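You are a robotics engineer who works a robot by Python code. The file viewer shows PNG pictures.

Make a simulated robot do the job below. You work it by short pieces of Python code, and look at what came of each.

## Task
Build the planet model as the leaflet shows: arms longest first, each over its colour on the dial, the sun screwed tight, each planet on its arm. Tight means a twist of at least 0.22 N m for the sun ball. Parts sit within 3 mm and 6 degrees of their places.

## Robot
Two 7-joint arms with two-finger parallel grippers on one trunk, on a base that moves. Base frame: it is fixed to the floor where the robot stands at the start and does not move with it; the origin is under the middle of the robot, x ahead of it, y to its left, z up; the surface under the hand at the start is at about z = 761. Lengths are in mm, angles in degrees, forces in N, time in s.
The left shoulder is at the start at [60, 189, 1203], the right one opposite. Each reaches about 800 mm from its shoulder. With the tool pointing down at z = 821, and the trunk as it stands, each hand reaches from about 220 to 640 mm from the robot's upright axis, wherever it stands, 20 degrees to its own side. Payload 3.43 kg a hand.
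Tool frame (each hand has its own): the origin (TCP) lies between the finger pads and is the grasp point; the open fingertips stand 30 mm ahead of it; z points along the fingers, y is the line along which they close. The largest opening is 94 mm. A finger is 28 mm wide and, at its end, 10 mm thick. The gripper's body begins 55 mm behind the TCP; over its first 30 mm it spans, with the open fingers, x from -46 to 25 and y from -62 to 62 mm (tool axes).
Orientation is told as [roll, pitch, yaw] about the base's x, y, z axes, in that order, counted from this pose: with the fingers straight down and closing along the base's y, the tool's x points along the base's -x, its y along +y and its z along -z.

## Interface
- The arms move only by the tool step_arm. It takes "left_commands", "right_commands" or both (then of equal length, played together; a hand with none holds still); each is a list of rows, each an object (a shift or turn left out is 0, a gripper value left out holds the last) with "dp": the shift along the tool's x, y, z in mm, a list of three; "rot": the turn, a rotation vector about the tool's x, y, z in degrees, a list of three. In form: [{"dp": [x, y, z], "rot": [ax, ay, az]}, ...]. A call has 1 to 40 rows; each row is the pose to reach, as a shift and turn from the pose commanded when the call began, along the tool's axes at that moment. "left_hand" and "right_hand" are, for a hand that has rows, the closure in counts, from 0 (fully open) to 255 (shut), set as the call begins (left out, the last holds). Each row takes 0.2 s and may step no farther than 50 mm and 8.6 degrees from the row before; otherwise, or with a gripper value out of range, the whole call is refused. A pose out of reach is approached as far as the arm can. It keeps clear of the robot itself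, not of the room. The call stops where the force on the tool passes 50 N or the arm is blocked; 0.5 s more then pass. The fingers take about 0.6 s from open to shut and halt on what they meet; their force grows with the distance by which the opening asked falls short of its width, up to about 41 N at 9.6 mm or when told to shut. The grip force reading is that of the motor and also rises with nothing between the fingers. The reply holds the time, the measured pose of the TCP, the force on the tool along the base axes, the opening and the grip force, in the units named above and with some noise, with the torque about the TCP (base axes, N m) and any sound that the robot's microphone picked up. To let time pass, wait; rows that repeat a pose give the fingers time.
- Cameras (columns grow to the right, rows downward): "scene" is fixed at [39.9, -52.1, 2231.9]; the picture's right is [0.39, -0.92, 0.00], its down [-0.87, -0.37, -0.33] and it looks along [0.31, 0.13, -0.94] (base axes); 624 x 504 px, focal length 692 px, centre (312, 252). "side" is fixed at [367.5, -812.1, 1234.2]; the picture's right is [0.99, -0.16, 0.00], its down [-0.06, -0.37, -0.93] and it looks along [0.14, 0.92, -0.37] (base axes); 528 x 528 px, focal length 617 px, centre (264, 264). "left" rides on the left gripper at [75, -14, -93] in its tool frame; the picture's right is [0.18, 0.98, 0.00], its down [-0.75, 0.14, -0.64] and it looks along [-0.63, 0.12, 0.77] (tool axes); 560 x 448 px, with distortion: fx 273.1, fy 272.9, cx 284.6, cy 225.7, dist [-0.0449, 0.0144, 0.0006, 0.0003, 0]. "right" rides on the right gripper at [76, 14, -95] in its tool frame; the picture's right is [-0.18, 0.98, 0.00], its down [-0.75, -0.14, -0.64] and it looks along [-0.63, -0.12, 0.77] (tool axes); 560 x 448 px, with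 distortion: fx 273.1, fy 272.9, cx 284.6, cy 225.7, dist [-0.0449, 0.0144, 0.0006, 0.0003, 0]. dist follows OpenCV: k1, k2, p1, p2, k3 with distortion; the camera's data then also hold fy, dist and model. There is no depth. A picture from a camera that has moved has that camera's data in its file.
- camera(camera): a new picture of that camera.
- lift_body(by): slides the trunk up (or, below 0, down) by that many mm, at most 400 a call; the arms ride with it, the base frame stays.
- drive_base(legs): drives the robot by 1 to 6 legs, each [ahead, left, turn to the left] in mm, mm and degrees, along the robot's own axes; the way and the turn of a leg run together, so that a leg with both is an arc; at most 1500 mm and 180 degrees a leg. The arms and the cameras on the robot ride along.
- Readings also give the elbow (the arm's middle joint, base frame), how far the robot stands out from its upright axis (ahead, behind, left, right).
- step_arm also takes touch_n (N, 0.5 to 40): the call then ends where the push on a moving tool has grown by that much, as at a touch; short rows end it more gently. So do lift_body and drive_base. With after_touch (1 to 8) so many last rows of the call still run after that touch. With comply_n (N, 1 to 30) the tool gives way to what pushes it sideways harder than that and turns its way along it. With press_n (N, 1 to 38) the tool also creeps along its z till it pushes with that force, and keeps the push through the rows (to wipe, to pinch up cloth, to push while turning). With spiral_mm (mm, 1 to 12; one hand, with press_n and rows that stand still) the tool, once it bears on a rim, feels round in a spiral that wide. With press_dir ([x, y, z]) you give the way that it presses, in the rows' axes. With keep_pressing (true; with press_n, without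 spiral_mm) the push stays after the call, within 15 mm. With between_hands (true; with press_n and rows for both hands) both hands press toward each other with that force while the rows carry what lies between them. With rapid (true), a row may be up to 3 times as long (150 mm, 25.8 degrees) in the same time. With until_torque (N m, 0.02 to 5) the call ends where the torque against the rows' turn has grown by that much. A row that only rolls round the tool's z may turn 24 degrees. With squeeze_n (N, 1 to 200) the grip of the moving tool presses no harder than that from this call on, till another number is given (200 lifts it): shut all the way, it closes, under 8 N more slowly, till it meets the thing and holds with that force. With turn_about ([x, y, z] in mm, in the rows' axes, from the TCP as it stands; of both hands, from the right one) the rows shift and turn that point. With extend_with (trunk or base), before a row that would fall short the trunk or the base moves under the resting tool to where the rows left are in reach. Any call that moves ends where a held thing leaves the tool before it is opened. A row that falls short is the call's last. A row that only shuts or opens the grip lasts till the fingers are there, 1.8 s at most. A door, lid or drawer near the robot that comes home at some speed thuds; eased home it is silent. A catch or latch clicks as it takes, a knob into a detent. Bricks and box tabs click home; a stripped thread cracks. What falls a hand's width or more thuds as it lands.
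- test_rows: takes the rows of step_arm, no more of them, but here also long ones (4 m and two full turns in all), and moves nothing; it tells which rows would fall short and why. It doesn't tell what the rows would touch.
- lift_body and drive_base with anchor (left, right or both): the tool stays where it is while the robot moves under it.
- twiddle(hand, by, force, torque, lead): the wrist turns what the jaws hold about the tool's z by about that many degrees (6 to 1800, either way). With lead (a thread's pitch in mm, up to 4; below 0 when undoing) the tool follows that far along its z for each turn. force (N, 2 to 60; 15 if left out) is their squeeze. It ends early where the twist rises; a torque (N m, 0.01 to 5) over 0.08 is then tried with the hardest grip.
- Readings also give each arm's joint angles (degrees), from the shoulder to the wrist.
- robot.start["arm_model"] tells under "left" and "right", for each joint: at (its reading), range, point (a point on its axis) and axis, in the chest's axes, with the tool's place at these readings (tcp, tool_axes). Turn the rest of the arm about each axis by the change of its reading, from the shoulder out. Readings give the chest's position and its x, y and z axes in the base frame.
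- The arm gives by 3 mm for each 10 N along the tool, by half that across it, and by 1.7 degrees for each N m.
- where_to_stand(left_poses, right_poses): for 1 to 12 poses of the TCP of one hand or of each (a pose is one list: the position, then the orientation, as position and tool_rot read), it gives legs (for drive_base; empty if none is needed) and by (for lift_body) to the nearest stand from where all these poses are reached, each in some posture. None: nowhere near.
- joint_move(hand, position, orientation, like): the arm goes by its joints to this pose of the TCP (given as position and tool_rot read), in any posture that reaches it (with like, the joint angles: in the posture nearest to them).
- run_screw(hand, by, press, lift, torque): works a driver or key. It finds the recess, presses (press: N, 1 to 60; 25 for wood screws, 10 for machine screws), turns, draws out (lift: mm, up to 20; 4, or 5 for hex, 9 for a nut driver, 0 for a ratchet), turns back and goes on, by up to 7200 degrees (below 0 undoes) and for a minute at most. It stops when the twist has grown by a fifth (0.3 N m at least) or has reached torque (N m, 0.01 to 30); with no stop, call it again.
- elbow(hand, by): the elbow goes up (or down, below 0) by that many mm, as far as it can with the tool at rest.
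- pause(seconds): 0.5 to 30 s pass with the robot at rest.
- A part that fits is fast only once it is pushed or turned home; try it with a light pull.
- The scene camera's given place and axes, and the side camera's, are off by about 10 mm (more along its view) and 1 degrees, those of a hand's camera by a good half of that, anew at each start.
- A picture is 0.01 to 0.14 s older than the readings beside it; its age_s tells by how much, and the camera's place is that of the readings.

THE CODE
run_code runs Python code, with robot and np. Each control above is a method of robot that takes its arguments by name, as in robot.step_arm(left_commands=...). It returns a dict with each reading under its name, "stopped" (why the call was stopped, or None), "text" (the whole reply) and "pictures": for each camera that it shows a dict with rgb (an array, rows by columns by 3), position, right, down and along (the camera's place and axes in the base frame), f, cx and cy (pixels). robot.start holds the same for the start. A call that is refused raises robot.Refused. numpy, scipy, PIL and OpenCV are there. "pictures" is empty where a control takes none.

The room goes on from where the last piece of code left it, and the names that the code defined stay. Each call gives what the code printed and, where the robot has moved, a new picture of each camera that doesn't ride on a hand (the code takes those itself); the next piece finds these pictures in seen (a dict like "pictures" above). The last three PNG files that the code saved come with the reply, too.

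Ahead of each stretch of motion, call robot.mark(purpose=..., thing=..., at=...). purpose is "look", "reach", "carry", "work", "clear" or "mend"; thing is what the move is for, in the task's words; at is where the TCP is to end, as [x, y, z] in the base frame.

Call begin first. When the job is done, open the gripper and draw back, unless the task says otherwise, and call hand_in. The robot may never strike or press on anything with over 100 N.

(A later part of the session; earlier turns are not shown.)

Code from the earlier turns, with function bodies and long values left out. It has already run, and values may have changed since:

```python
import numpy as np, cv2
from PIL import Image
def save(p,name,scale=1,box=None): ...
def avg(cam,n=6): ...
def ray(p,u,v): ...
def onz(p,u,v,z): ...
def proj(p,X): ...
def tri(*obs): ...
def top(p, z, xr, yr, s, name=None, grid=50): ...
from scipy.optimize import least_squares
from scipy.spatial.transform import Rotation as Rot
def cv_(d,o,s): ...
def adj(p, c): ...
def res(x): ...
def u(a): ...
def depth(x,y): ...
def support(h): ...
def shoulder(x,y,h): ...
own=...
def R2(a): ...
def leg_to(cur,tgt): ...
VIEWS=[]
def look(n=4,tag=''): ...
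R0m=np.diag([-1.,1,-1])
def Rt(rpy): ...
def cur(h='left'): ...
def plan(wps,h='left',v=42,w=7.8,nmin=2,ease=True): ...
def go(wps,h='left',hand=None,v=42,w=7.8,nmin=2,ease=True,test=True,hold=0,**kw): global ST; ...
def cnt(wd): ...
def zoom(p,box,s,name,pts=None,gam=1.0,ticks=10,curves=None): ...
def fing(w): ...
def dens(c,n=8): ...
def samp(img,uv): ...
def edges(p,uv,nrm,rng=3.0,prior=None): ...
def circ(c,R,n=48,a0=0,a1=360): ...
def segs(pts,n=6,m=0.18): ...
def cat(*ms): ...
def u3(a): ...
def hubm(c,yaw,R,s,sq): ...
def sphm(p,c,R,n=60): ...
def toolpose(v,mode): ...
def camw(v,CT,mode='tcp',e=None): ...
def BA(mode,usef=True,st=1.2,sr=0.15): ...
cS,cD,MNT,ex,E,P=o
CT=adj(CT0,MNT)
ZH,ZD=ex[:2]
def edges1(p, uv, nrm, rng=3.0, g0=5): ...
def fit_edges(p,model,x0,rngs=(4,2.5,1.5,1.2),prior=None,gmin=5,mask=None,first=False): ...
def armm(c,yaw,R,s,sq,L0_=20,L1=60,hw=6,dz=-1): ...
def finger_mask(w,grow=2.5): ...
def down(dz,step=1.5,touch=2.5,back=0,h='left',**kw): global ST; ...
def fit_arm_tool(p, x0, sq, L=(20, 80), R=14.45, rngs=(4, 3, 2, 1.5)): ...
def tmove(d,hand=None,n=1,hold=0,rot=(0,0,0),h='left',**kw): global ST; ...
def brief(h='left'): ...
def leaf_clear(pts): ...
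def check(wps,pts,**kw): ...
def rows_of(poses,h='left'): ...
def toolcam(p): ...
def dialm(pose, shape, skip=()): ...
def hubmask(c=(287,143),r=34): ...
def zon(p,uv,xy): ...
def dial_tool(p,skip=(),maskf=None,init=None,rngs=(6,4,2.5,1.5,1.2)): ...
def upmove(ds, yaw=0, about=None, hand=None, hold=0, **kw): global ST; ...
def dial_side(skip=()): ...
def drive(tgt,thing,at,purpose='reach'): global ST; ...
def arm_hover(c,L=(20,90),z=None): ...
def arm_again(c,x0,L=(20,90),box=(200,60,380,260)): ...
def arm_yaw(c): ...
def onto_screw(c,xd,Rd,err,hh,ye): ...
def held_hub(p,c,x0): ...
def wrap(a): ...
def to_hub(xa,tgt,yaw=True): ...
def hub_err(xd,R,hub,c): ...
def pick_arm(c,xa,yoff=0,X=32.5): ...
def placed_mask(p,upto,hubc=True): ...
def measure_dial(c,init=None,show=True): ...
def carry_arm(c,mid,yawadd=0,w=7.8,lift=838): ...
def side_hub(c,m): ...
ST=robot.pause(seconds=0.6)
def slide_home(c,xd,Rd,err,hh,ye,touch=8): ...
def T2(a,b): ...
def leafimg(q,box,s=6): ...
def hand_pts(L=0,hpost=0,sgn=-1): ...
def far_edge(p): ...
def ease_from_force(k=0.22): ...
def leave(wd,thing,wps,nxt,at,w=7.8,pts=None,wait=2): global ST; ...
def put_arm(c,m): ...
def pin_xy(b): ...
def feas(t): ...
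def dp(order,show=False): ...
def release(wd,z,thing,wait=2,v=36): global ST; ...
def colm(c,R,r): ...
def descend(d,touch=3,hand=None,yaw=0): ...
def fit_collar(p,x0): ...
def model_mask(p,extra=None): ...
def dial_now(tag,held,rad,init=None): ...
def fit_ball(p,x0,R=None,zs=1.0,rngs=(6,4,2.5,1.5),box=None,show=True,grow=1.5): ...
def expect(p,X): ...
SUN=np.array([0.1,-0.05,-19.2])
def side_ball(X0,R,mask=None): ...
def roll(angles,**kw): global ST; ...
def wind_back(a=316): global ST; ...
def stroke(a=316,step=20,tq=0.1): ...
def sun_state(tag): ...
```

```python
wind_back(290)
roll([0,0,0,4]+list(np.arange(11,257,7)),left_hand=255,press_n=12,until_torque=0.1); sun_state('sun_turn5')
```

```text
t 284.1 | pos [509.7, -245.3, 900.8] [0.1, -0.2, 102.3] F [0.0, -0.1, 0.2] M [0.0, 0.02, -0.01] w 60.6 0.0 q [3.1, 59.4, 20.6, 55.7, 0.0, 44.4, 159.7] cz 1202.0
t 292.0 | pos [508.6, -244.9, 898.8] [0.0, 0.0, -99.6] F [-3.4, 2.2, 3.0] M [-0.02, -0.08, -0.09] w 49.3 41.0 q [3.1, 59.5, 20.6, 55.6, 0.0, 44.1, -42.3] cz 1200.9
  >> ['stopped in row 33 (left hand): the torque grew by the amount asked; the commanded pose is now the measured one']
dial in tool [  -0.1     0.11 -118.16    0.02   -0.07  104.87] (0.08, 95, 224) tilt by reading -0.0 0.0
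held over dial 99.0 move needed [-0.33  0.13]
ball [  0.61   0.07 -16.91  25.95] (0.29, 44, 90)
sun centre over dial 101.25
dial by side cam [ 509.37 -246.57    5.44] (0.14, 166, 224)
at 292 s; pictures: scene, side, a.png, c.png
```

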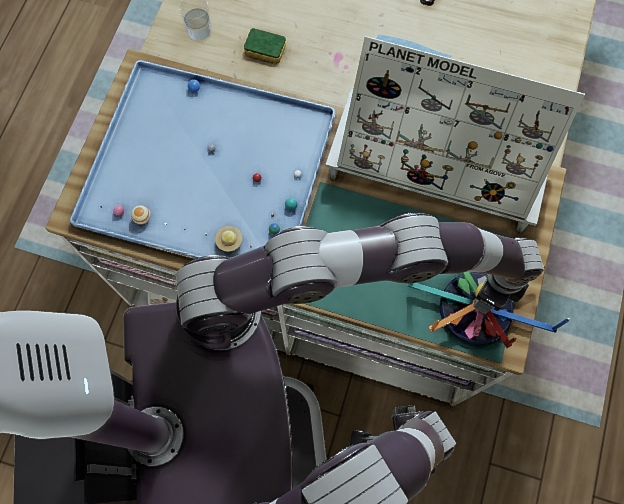

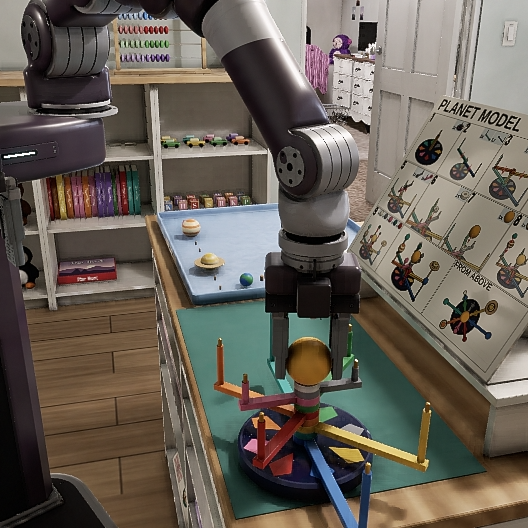

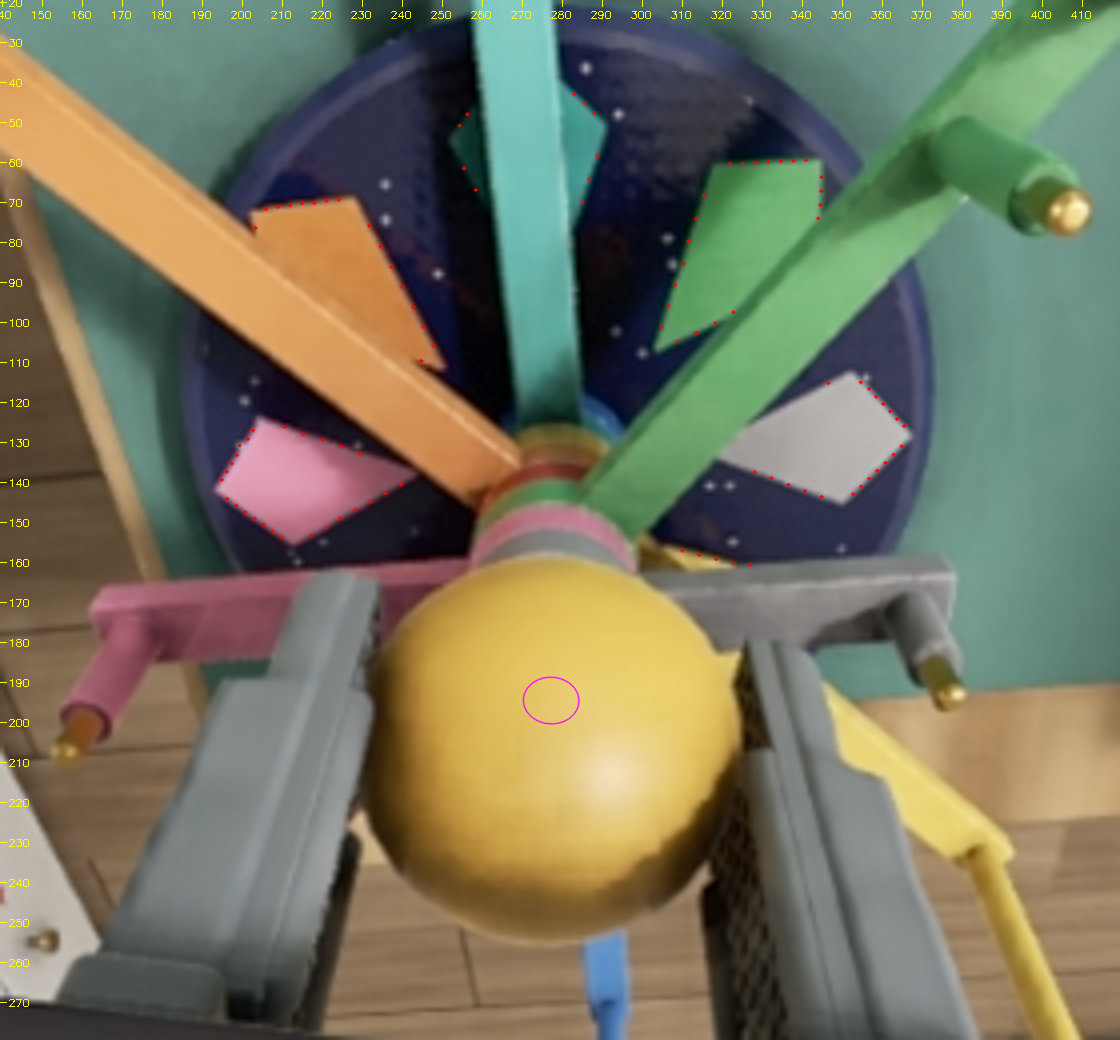

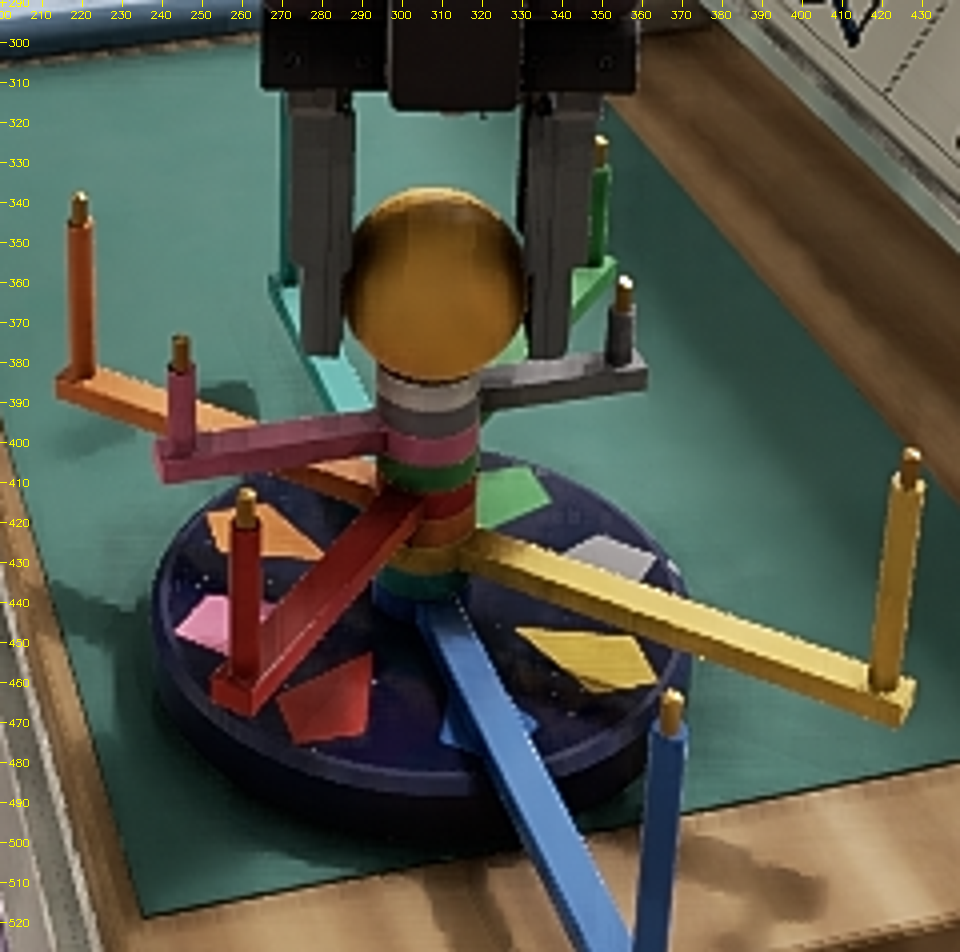

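```python
robot.mark(purpose='work',thing='sun ball',at=[508.6,-244.9,898.0])
an=list(np.arange(1,17)*0.5); an+=[an[-1]]*2
roll(an,press_n=15,until_torque=0.28)
print(ST['text'])
d,x=dial_side()
```

```text
t 296.6 | pos [508.6, -245.0, 898.7] [0.0, -0.1, -107.3] F [-2.7, 4.7, 15.0] M [0.11, 0.09, 0.11] w 49.3 40.1 q [3.1, 60.2, 20.2, 55.0, 0.0, 44.5, -50.0] cz 1201.3
time: 296.6
left_position: [508.6, -245.0, 898.7]
left_tool_rot: [0.0, -0.1, -107.3]
left_force: [-2.7, 4.7, 15.0]
left_mean force: [-3.24, 5.12, 14.35]
left_moment: [0.11, 0.09, 0.11]
left_width: 49.3
left_finger_force: 40.1
left_joint angles: [3.1, 60.2, 20.2, 55.0, 0.0, 44.5, -50.0]
left_elbow: [392.0, -64.8, 1270.6]
right_position: [153.6, -182.2, 1013.1]
right_tool_rot: [-0.2, 0.0, -60.4]
right_force: [-0.1, -1.0, -0.4]
right_mean force: [-0.3, -0.27, 0.23]
right_moment: [0.03, 0.01, -0.04]
right_width: 94.0
right_finger_force: 0.1
right_joint angles: [-24.4, 18.0, 20.9, 118.4, -0.1, 22.7, 24.5]
right_elbow: [44.2, -102.0, 1452.7]
left joints allow a turn about the tool's z of: [120.0, -220.0]
trunk travel left (down, up): [-774.0, 216.0]
robot x, y, heading: [40.5, 146.0, -60.6]
stands out: [626.0, 263.0, 286.0, 276.0]
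chest position: [35.6, 147.1, 1201.3]
chest axes: [[0.4936, -0.8697, 0.0004], [0.8697, 0.4936, 0.0001], [-0.0003, 0.0003, 1.0]]
dial by side cam [ 509.42 -246.64    5.42] (0.14, 163, 224)
at 297 s; pictures: scene, side
```

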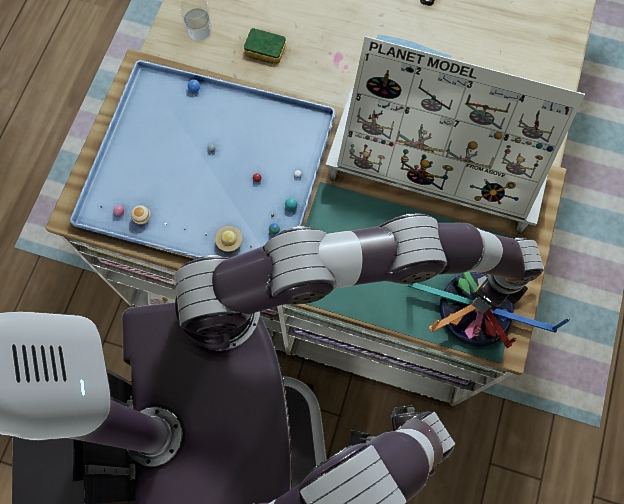

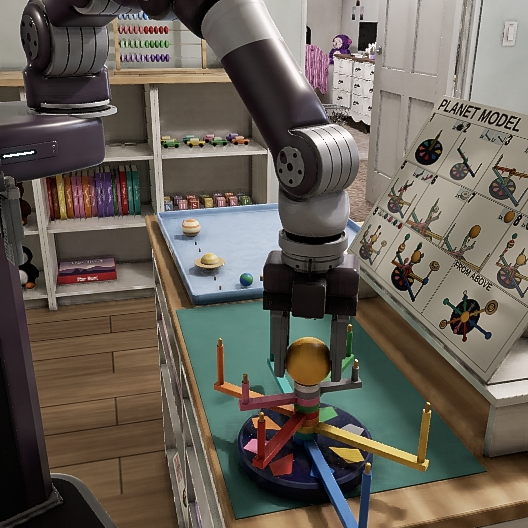

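```python
an=list(np.arange(1,21)*1.0); an+=[an[-1]]*2
roll(an,press_n=15,until_torque=0.22)
print([l for l in ST['text'].split('\n') if 'moment' in l or 'mean' in l or 'stop' in l])
d,x=dial_side()
```

```text
t 302.7 | pos [508.7, -245.1, 898.7] [0.0, 0.1, -119.1] F [-2.0, 2.3, 2.4] M [-0.04, -0.08, -0.21] w 49.3 40.6 q [3.1, 59.7, 20.5, 55.5, 0.0, 44.2, -61.8] cz 1200.9
  >> ['stopped in row 13 (left hand): the torque grew by the amount asked; the commanded pose is now the measured one']
['left_moment: [-0.04, -0.08, -0.21]', 'right_moment: [0.02, 0.01, -0.01]', 'stopped in row 13 (left hand): the torque grew by the amount asked; the commanded pose is now the measured one']
dial by side cam [ 509.47 -246.69    5.38] (0.15, 163, 224)
at 303 s; pictures: scene, side
```

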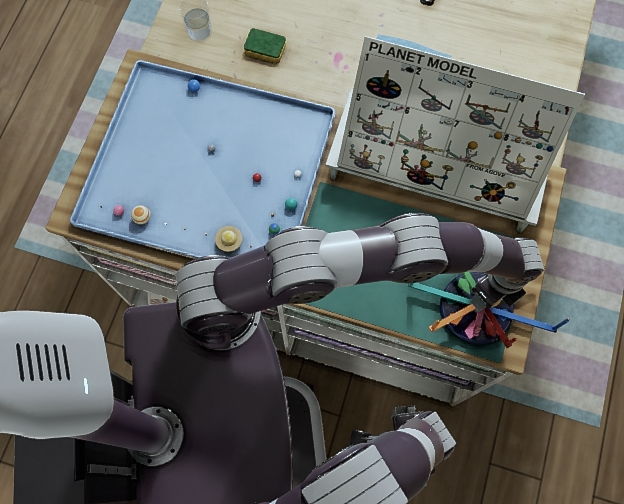

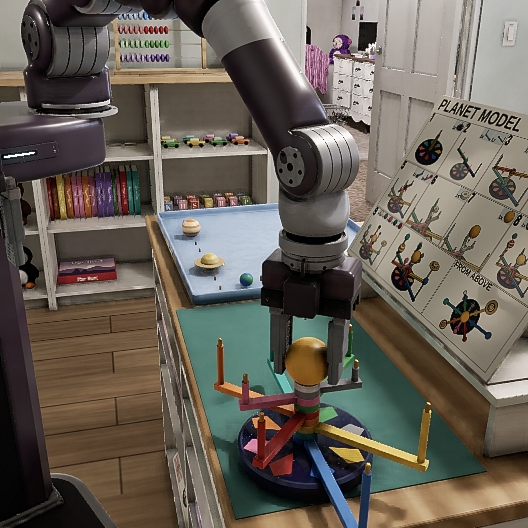

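```python
an=list(np.arange(1,7)*0.5); an+=[an[-1]]*3
roll(an,press_n=15)
print([l for l in ST['text'].split('\n') if 'moment' in l or 'mean' in l or 'stop' in l])
d,x=dial_side()
ms=[]
for i in range(6):
    r=robot.camera(camera='left'); ms.append(r.get('left_moment'))
print(ms)
```

```text
t 304.9 | pos [508.7, -245.2, 898.7] [0.0, 0.1, -121.3] F [-3.5, 4.4, 15.5] M [0.12, 0.12, 0.23] w 49.3 40.1 q [3.1, 60.3, 20.2, 54.9, 0.0, 44.6, -64.1] cz 1200.1
['left_mean force: [-3.42, 5.58, 15.39]', 'left_moment: [0.12, 0.12, 0.23]', 'right_mean force: [0.09, 0.13, -0.27]', 'right_moment: [-0.05, 0.0, 0.02]']
dial by side cam [ 509.49 -246.72    5.37] (0.14, 163, 224)
[None, None, None, None, None, None]
at 305 s; pictures: scene, side
```

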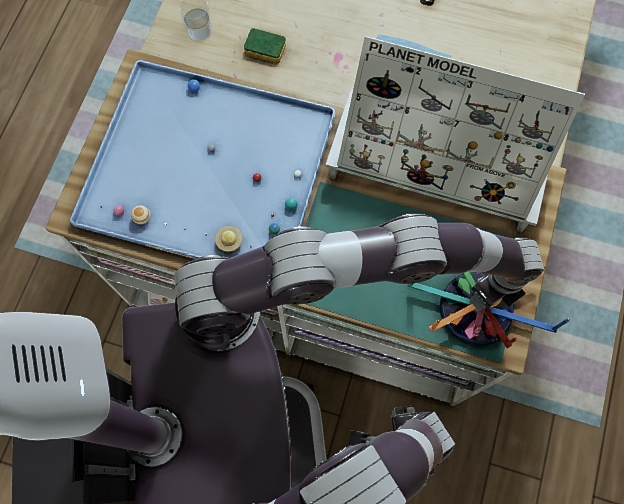

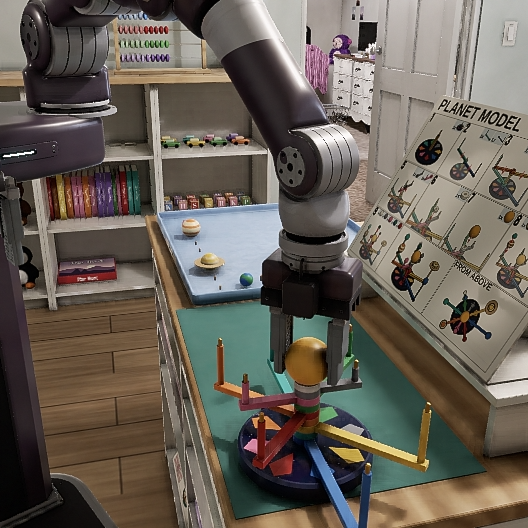

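```python
an=list(np.arange(1,11)*1.0); an+=[an[-1]]*3
roll(an,press_n=15)
print([l for l in ST['text'].split('\n') if 'moment' in l or 'mean' in l or 'stop' in l or 'sound' in l])
d,x=dial_side()
print(robot.camera(camera='left')['text'])
```

```text
t 307.6 | pos [509.4, -245.8, 898.9] [0.0, -0.1, -131.2] F [-3.8, 4.9, 14.4] M [0.07, 0.06, 0.36] w 49.5 40.2 q [3.1, 60.5, 20.1, 54.8, 0.2, 44.6, -74.0] cz 1200.1
['left_mean force: [-3.91, 4.08, 14.19]', 'left_moment: [0.07, 0.06, 0.36]', 'right_mean force: [-0.22, 0.05, 0.05]', 'right_moment: [0.0, 0.03, 0.02]']
dial by side cam [ 509.52 -246.75    5.34] (0.14, 160, 224)
taken
at 308 s; pictures: scene, side
```

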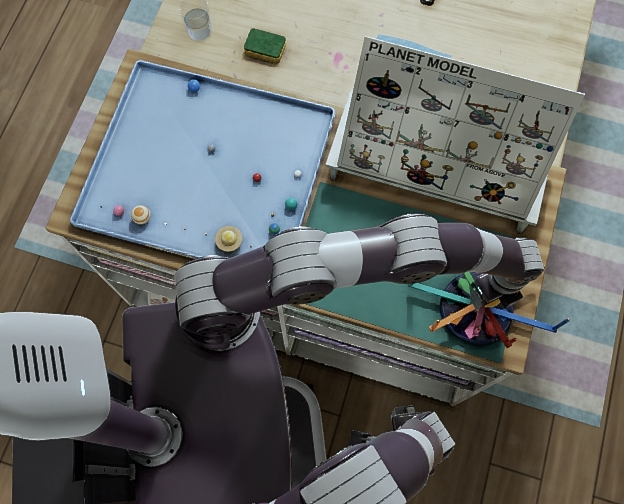

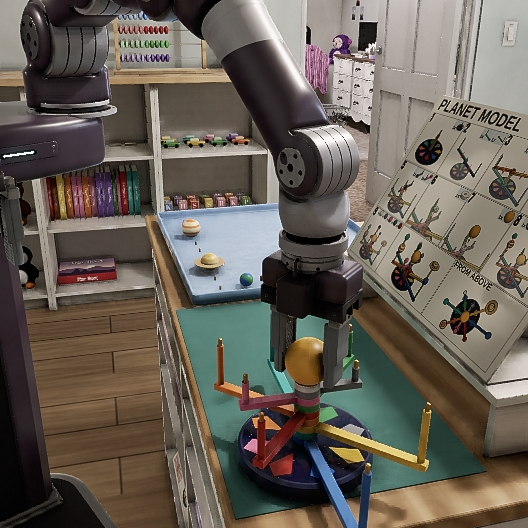

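```python
CD=np.array([509.5,-246.72]); DY=5.36
d=adj(avg('side',6),cD)
names=['jupiter','neptune','saturn','uranus','moon','mercury','venus','earth','mars']
cur_=[proj(d,np.array([[*pin_xy(b),z] for z in(850,880)])) for b in names]
zoom(d,(200,310,450,528),4.2,'a.png',curves=cur_)
zoom(d,(200,310,450,528),4.2,'b.png')
p=look(6,'sun tight'); save(p,'c.png',2)
```

```text
at 308 s; pictures: a.png, b.png, c.png
```

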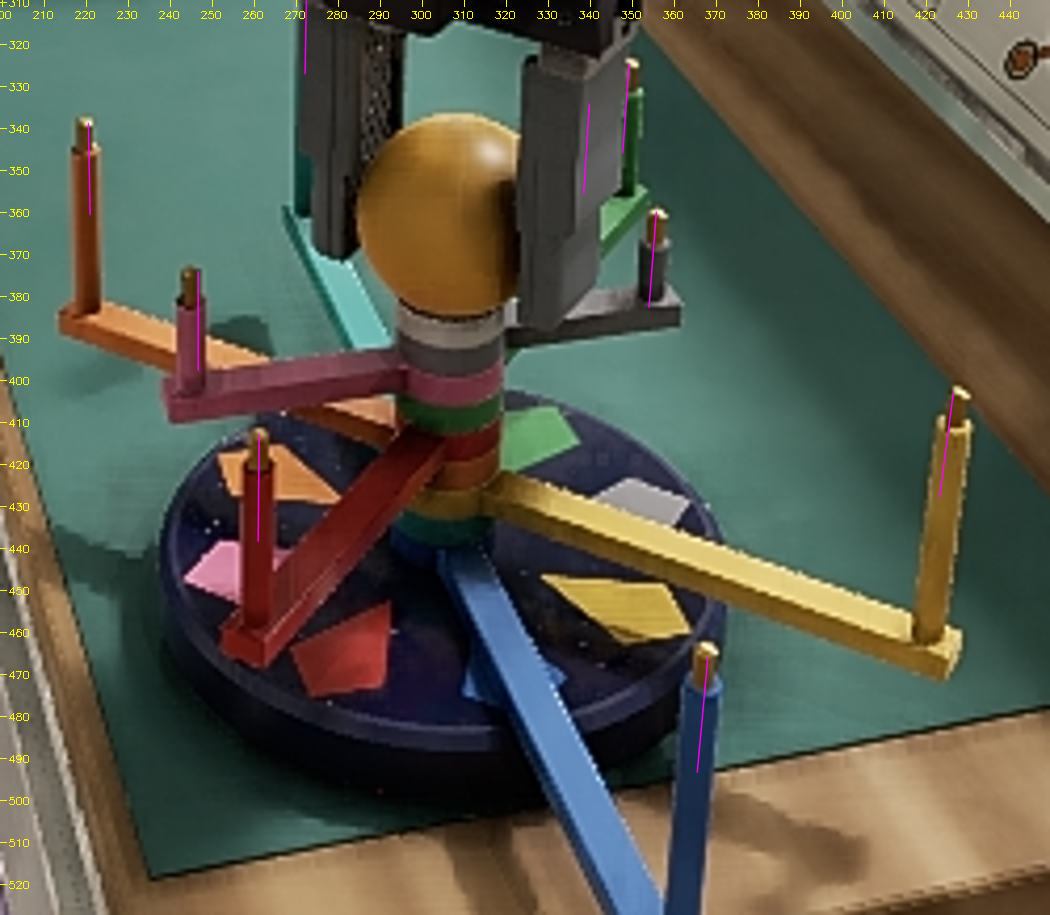

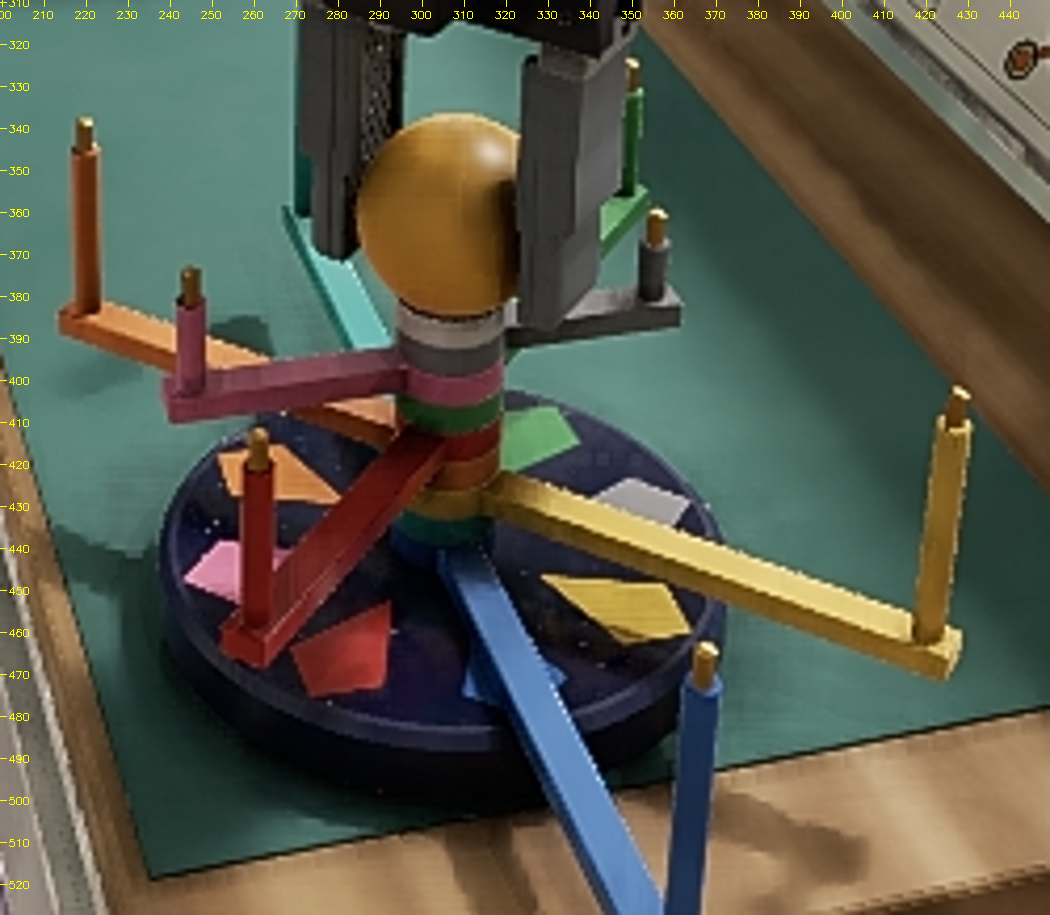

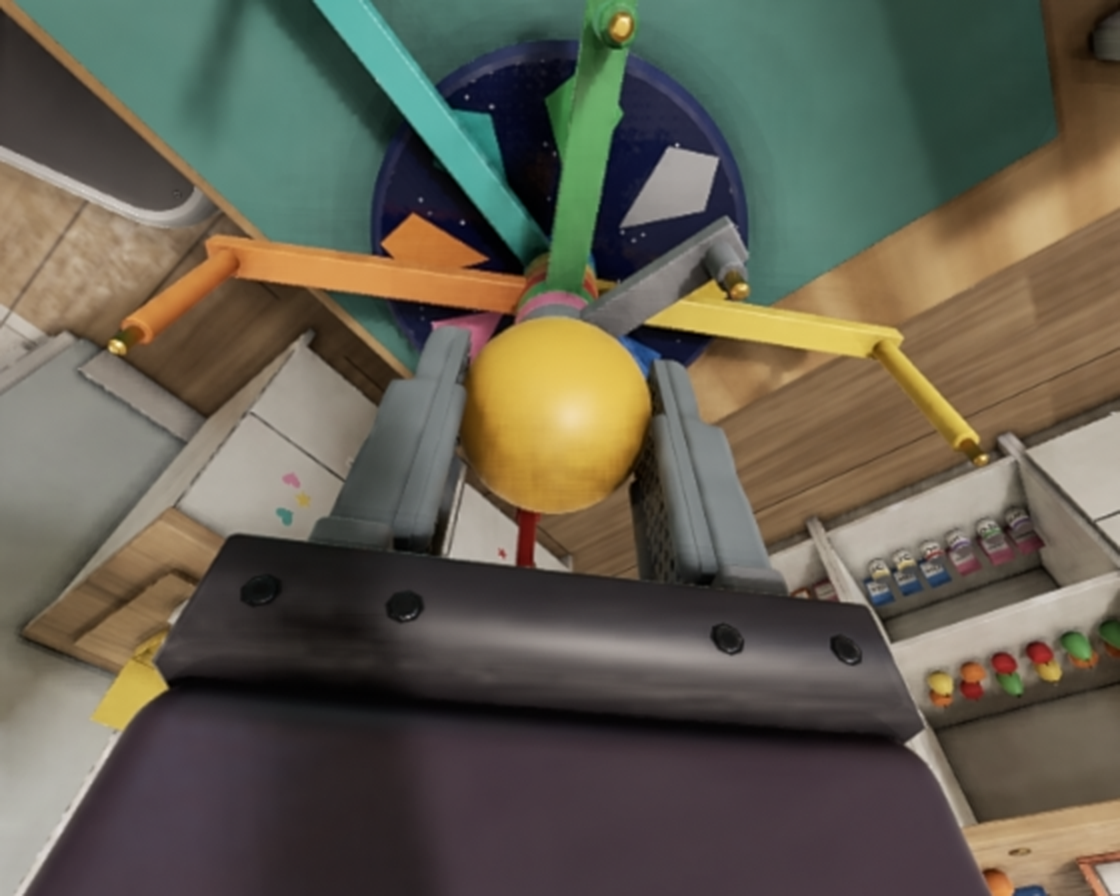

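```python
print([(i,v['tag'],'xd' in v,v['tcp'].round(),round(v['rot'][2])) for i,v in enumerate(VIEWS)][-22:])
SD=d
def cyls(p,c,R,z0,z1,n=10,ax=np.array([0,0,1.])):
    # silhouettes of a cylinder with axis ax through c (3d), from z0 to z1 along ax
    o=np.array(p['position'])-c; o=o-ax*(o@ax); D=np.linalg.norm(o); e1=o/D; e2=np.cross(ax,e1); ca=R/D; sa=np.sqrt(1-ca*ca)
    A=np.array([c+R*(ca*e1+s*sa*e2)+ax*z for s in(-1,1) for z in np.linspace(z0,z1,n)]); return A,A+0.1*ax
def arc(p,c,R,a0,a1,n):
    o=np.array(p['position'])-c; az=np.degrees(np.arctan2(o[1],o[0])); return circ(c,R,n,az+a0,az+a1+(a1-a0)/(n-1))
def cat(*L): return np.concatenate([l[0] for l in L]),np.concatenate([l[1] for l in L])
ims=[]
for b in ['jupiter','neptune','saturn','moon','mercury','venus','mars']:
    c_=proj(SD,np.r_[pin_xy(b),874]); ims.append(zoom(SD,(int(c_[0]-10),int(c_[1]-12),int(c_[0]+10),int(c_[1]+14)),12,None,ticks=0,curves=[proj(SD,circ(np.r_[pin_xy(b),z],r,30,0,372)[0]) for z,r in((870,4),(880,2))]))
ims.append(ims[0]*0)
Image.fromarray(np.vstack([np.hstack(ims[:4]),np.hstack(ims[4:])])).save('a.png')
p=VIEWS[-1]; q=camw(p,CT); ims=[]
for b in ['jupiter','saturn','earth','mercury']:
    c_=proj(q,np.r_[pin_xy(b),872]); ims.append(zoom(p,(int(c_[0]-20),max(0,int(c_[1]-20)),int(c_[0]+20),max(0,int(c_[1]-20))+40),12,None,ticks=0))
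Image.fromarray(np.vstack([np.hstack(ims[:2]),np.hstack(ims[2:])])).save('b.png')
```

```text
[(58, 'grey_dial', False, array([ 537., -243.,  874.]), -175), (59, 'arms_done', False, array([ 537., -242.,  932.]), -175), (60, 'collar_hover', False, array([751., 670., 839.]), 8), (61, 'collar_low', False, array([756., 668., 797.]), 8), (62, 'collar_held', False, array([757., 668., 797.]), 8), (63, 'collar_lifted', False, array([534., 330., 941.]), -35), (64, 'collar_over', True, array([ 509., -246.,  926.]), 6), (65, 'collar_low', True, array([ 510., -247.,  905.]), 6), (66, 'collar_low2', True, array([ 509., -244.,  904.]), 6), (67, 'collar_seat', True, array([ 508., -245.,  885.]), 6), (68, 'sun_hover', False, array([473., 582., 861.]), -160), (69, 'sun_low', False, array([475., 581., 807.]), -160), (70, 'sun_held', False, array([476., 582., 807.]), -160), (71, 'sun_over', True, array([ 513., -248.,  936.]), 100), (72, 'sun_low', True, array([ 508., -244.,  918.]), 100), (73, 'sun_touch', True, array([ 510., -245.,  908.]), 100), (74, 'sun_turn1', True, array([ 508., -244.,  907.]), 148), (75, 'sun_turn2', True, array([ 509., -244.,  905.]), 148), (76, 'sun_turn3', True, array([ 508., -245.,  903.]), 148), (77, 'sun_turn4', True, array([ 508., -245.,  902.]), 172), (78, 'sun_turn5', True, array([ 509., -245.,  899.]), -100), (79, 'sun tight', False, array([ 509., -246.,  899.]), -131)]
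at 308 s; pictures: a.png, b.png
```

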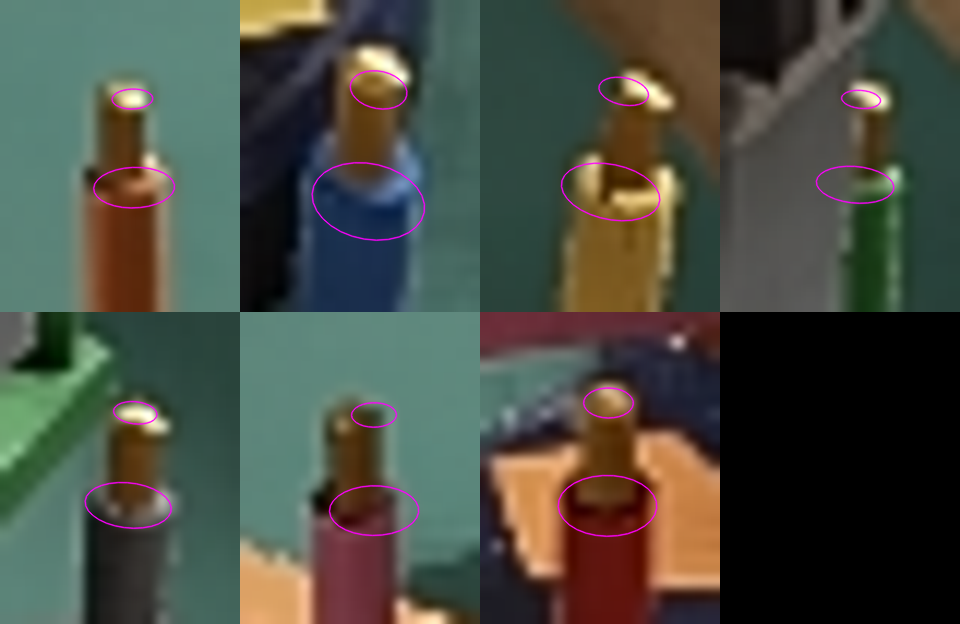

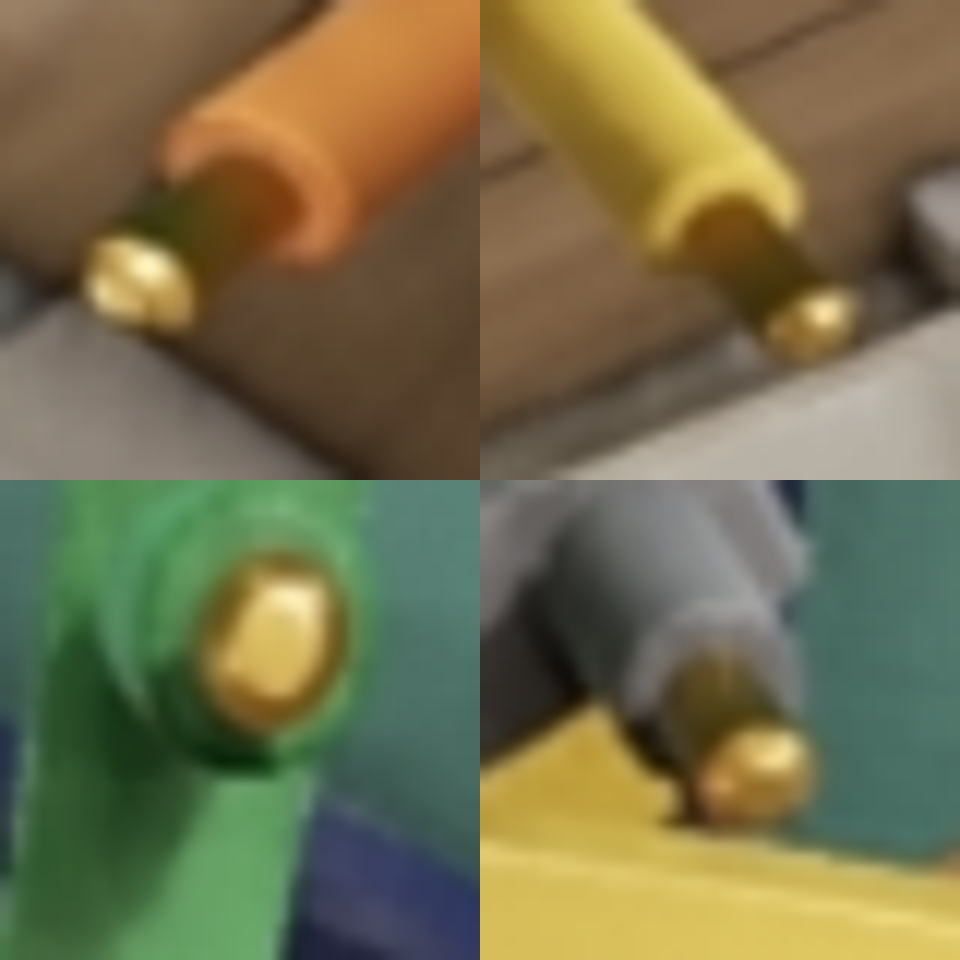

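```python
def cam_by_dial(p,xd=None):
    xd=p['xd'] if xd is None else xd
    Rd=Rot.from_euler('zyx',[xd[5],xd[4],xd[3]],degrees=True).as_matrix(); Rz=Rot.from_euler('z',DY,degrees=True).as_matrix(); M=Rz@Rd.T
    qq=toolcam(p); q=dict(qq); q['position']=np.r_[CD,ZD]+M@(qq['position']-xd[:3])
    for k in('right','down','along'): q[k]=M@qq[k]
    q['M']=M; q['T']=np.r_[CD,ZD]-M@xd[:3]
    return q
p=VIEWS[79]; qq=toolcam(p); c_=proj(qq,SUN)
xd,Rd,e=dial_tool(p,maskf=model_mask(p,[*c_,52]),rngs=(7,4,2.5,1.5,1.2)); p['xd']=xd
QS=[cam_by_dial(VIEWS[i]) for i in (64,65,67,71,72,73,74,76,77,78,79)]
for q in QS: print(q['tag'],q['T'].round(1),q['tcp'])
def postm(q,x,L=12):
    c=np.r_[x[:2],0.]
    return cat(cyls(q,c,4,x[2]-L,x[2]-0.5,8),cyls(q,c,2.4,x[2]+4.5,x[3]-1.8,4),arc(q,c+[0,0,x[2]],4,-70,70,7),arc(q,c+[0,0,x[3]-1.2],2.4,110,250,6))
ims=[]
for b in names:
    row=[]
    for q in [QS[0],QS[3],QS[6],QS[8],QS[9],QS[10],SD]:
        c_=proj(q,np.r_[pin_xy(b),872]); r=16
        if 0<c_[0]<560 and 0<c_[1]<528: row.append(zoom(q,(int(c_[0]-r),int(c_[1]-r),int(c_[0]-r)+2*r,int(c_[1]-r)+2*r),4,None,ticks=0,pts=proj(q,postm(q,np.r_[pin_xy(b),871,881])[0])))
        else: row.append(np.zeros((128,128,3),np.uint8))
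    ims.append(np.hstack(row))
Image.fromarray(np.vstack(ims)).save('a.png')
```

```text
dial in tool [  -0.72    0.13 -117.61    0.11    0.25  136.32] (0.09, 69, 224) tilt by reading -0.0 0.1
collar_over [ 510.7 -247.8  929. ] [ 509.1 -245.5  926.3]
collar_low [ 510.6 -247.5  907.6] [ 509.8 -246.7  904.7]
collar_seat [ 509.6 -247.   886.9] [ 508.2 -244.9  884.7]
sun_over [ 512.7 -250.   937.8] [ 513.  -248.4  936.4]
sun_low [ 508.2 -246.5  921.3] [ 508.2 -243.6  918.2]
sun_touch [ 509.1 -246.8  910.9] [ 509.5 -244.7  907.8]
sun_turn1 [ 509.5 -246.3  909.9] [ 508.4 -244.5  906.9]
sun_turn3 [ 509.5 -246.5  906.6] [ 507.8 -245.   903.2]
sun_turn4 [ 509.4 -246.5  904.9] [ 508.4 -244.9  902. ]
sun_turn5 [ 509.4 -247.   901.9] [ 508.6 -244.9  898.8]
sun tight [ 509.4 -246.9  901.3] [ 509.4 -245.8  898.9]
at 308 s; pictures: a.png
```

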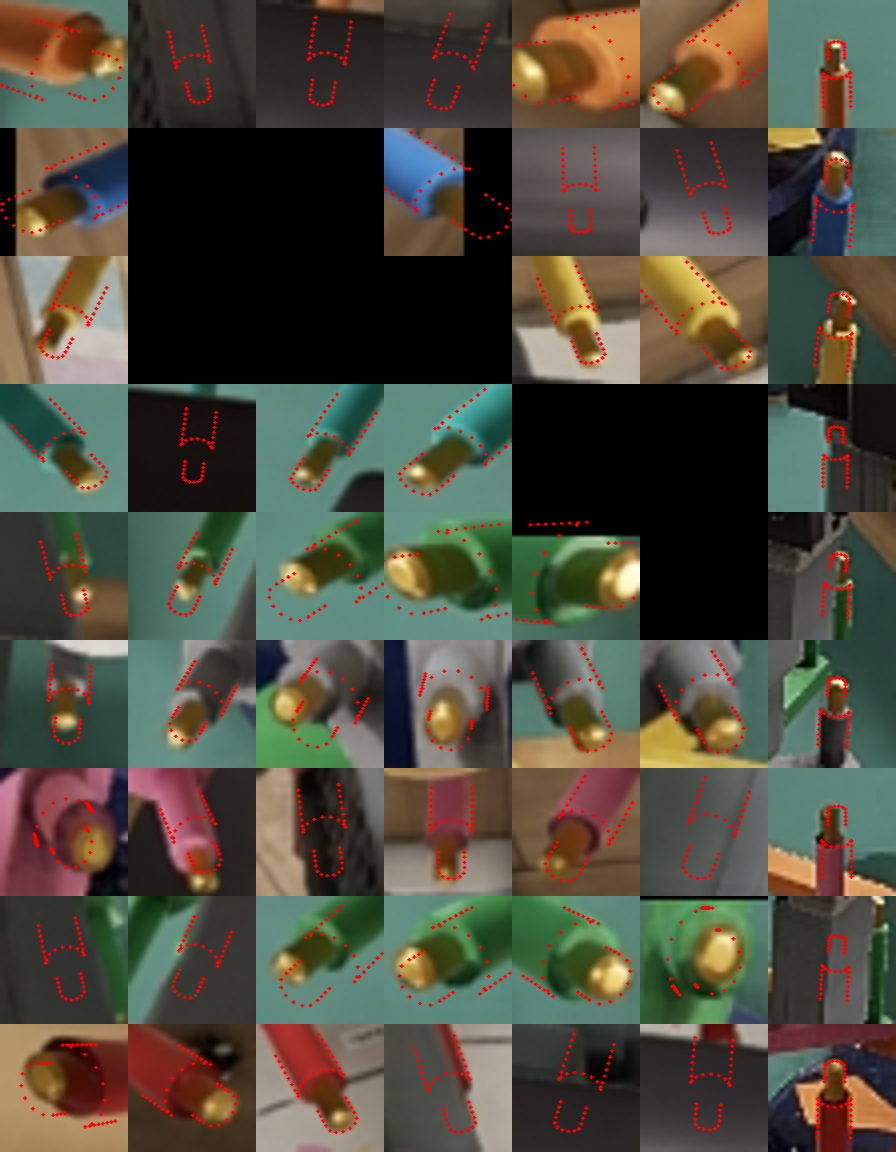

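```python
def fit_multi(items,x0,rngs=(4,2.5,1.5,1.2),prior=None,gmin=4):
    # items: (picture, model(x), mask or None)
    x=np.array(x0,float)
    for rng in rngs:
        D=[]
        for p,model,mask in items:
            a,b=model(x); uv=proj(p,a); tn=proj(p,b)-uv; tn/=np.linalg.norm(tn,axis=1)[:,None]; nr=np.stack([-tn[:,1],tn[:,0]],1)
            sc=np.linalg.norm(a.mean(0)-p['position'])/p['f']
            e,g=edges(p,uv,nr,min(rng,max(1.0,rng*0.5/sc))); ok=g>gmin
            if mask is not None: ok&=mask(uv)
            D.append((p,model,e,nr,ok,np.sqrt(np.minimum(g/25,1))[ok]))
        def r(xx):
            rr=np.concatenate([((proj(p,m(xx)[0])-e)*nr).sum(1)[ok]*wt for p,m,e,nr,ok,wt in D])
            return rr if prior is None else np.r_[rr,0.25*np.array(prior(xx))]
        s=least_squares(r,x,loss='cauchy',f_scale=0.3*max(1,rng/1.5)); x=s.x
    n=sum(d_[4].sum() for d_ in D); rr=s.fun[:n]
    return x,[d_[2][d_[4]] for d_ in D],(round(float(np.median(abs(rr))),2),int((abs(rr)<0.5).sum()),int(n))
def postm(q,x,L=11):
    c=np.r_[x[:2],0.]; R,r=x[4],x[5]
    return cat(cyls(q,c,R,x[2]-L,x[2]-0.5,8),cyls(q,c,r,x[2]+4.5,x[3]-1.8,4),arc(q,c+[0,0,x[2]],R,-70,70,7),arc(q,c+[0,0,x[3]-1.2],r,110,250,6))
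use={'jupiter':[0,1,2,9,10,-1],'neptune':[0,1,-1],'saturn':[0,1,9,10,-1],'uranus':[0,1,6,7,8],'moon':[3,4,5,6,7,8,-1],'mercury':[0,3,4,5,6,7,8,9,10,-1],'venus':[0,3,4,8,9,-1],'earth':[6,7,8,9,10],'mars':[0,3,4,5,6,-1]}
PIN={}; ims=[]
for b in names:
    qs=[SD if i<0 else QS[i] for i in use[b]]
    x0=np.r_[pin_xy(b),871,881,3.5,2.1]
    if b in('moon','earth'): x0[:2]+=1.2*u(arm_yaw('green')-90)
    if b=='venus': x0[:2]+=1.2*u(arm_yaw('pink'))
    x,es,inf=fit_multi([(q,(lambda x,q=q:postm(q,x)),None) for q in qs],x0,rngs=(4,3,2.5,1.5,1.2),prior=lambda x:[(x[4]-3.5)/.5,(x[5]-2.1)/.3])
    PIN[b]=x; v=x[:2]-CD; print(b.ljust(8),x.round(2),inf,'r %.1f dang %.2f'%(np.hypot(*v),(np.degrees(np.arctan2(v[1],v[0]))-arm_yaw(own[b])+180)%360-180))
    row=[]
    for q in (qs[:3]+qs[3:][-4:]):
        c_=proj(q,np.r_[x[:2],872]); r=16
        row.append(zoom(q,(int(c_[0]-r),int(c_[1]-r),int(c_[0]-r)+2*r,int(c_[1]-r)+2*r),4,None,ticks=0,pts=proj(q,postm(q,x)[0])))
    row+=[np.zeros((128,128,3),np.uint8)]*(7-len(row)); ims.append(np.hstack(row))
Image.fromarray(np.vstack(ims)).save('a.png')
```

```text
jupiter  [ 418.38 -172.71  870.99  880.77    3.96    1.37] (0.54, 104, 219) r 117.4 dang 0.56
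neptune  [ 524.88 -409.28  873.99  881.64    3.93    2.18] (0.22, 53, 68) r 163.3 dang 0.04
saturn   [ 611.94 -332.69  872.94  878.3     4.07    2.16] (0.35, 109, 168) r 133.7 dang -0.36
uranus   [496.12 -97.89 872.47 879.48   3.92   2.21] (0.22, 152, 185) r 149.4 dang -0.22
moon     [ 582.51 -157.65  866.67  875.05    3.63    1.88] (0.38, 149, 257) r 115.2 dang 0.30
mercury  [ 565.34 -241.29  873.86  878.42    3.76    2.13] (0.56, 167, 367) r 56.1 dang 0.20
venus    [ 440.22 -251.87  873.22  879.78    4.03    2.42] (0.42, 119, 222) r 69.5 dang -1.11
earth    [ 565.4  -183.27  874.32  876.42    3.24    2.39] (0.61, 75, 183) r 84.6 dang -1.74
mars     [ 445.06 -323.95  870.66  880.39    4.02    2.16] (0.29, 159, 221) r 100.6 dang -0.20
at 308 s; pictures: a.png
```

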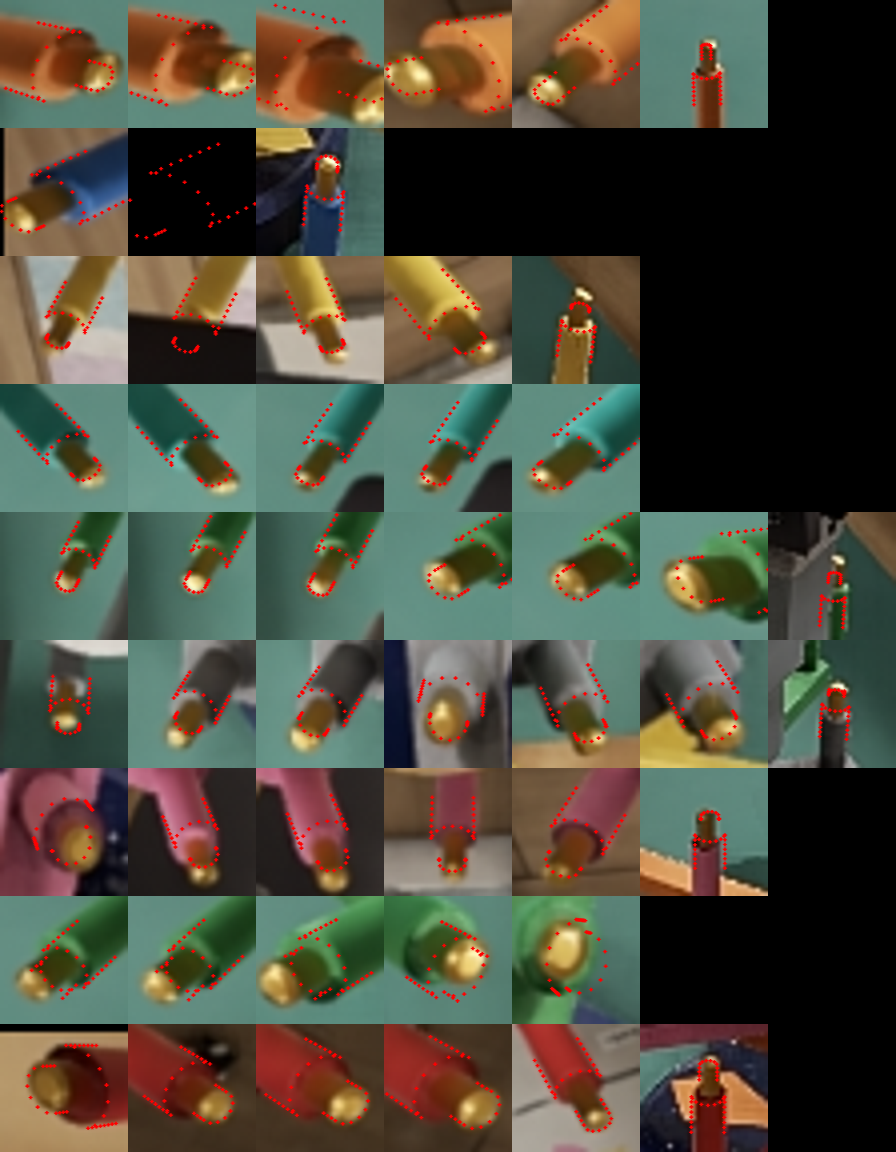

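```python
for b in names: PIN[b][2:]=[872.3,881.3,4,2.2]
PIN['moon'][2:]=[868,877,3,2.0]
print([(i,v['tag'],v['tcp'].round(),round(v['rot'][2])) for i,v in enumerate(VIEWS) if v['tcp'][1]>150])
sc=avg('scene',4); S=adj(sc,cS) if 'cS' in globals() else None
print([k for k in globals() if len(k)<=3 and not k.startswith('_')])
zoom(sc,(60,50,350,290),4,'a.png')
save(VIEWS[68],'b.png',2)
```

```text
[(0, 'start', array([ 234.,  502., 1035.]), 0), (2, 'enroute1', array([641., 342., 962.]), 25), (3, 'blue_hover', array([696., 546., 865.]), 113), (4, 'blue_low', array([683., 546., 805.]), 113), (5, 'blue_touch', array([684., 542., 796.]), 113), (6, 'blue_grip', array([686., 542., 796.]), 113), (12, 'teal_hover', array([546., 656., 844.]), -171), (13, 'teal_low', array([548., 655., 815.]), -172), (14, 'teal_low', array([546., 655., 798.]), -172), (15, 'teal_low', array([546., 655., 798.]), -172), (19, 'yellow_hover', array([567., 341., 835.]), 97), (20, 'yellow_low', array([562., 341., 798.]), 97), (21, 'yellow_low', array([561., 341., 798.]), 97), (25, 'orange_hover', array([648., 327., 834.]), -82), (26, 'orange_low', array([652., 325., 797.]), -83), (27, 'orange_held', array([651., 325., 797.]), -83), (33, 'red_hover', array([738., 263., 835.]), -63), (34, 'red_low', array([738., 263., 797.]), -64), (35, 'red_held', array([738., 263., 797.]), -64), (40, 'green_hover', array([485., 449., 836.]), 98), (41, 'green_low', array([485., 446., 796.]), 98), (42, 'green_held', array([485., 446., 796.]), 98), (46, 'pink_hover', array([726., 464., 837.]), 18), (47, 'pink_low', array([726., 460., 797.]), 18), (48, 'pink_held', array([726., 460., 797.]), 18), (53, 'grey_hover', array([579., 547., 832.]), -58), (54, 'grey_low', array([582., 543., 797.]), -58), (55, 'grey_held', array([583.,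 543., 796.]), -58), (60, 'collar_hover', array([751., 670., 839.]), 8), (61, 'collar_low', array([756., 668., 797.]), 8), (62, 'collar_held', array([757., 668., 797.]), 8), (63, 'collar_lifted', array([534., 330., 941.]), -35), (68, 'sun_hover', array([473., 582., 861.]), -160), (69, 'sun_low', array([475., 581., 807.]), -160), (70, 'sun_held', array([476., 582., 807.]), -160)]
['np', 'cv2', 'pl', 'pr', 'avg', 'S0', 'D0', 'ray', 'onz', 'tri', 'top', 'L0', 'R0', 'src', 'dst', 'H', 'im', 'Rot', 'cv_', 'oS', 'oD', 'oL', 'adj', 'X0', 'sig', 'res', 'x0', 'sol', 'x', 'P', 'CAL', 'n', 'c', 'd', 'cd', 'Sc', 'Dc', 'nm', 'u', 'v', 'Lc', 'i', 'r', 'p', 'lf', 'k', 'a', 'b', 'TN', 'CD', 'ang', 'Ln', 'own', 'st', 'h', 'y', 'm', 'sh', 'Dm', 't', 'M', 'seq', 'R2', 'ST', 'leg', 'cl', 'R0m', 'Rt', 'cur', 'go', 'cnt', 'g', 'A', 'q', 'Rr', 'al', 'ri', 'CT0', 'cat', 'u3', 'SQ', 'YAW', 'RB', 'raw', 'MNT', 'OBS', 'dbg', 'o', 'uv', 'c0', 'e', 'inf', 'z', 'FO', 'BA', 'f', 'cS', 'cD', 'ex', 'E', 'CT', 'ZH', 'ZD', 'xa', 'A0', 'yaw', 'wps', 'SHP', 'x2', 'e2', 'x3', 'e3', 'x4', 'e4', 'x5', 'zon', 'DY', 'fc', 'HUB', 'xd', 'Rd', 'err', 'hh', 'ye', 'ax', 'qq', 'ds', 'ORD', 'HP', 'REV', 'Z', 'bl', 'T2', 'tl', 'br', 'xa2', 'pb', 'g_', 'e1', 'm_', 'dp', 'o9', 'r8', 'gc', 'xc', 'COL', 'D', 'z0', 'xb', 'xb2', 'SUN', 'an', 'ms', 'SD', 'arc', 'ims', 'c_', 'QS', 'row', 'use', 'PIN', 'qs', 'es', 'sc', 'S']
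at 308 s; pictures: a.png, b.png
```

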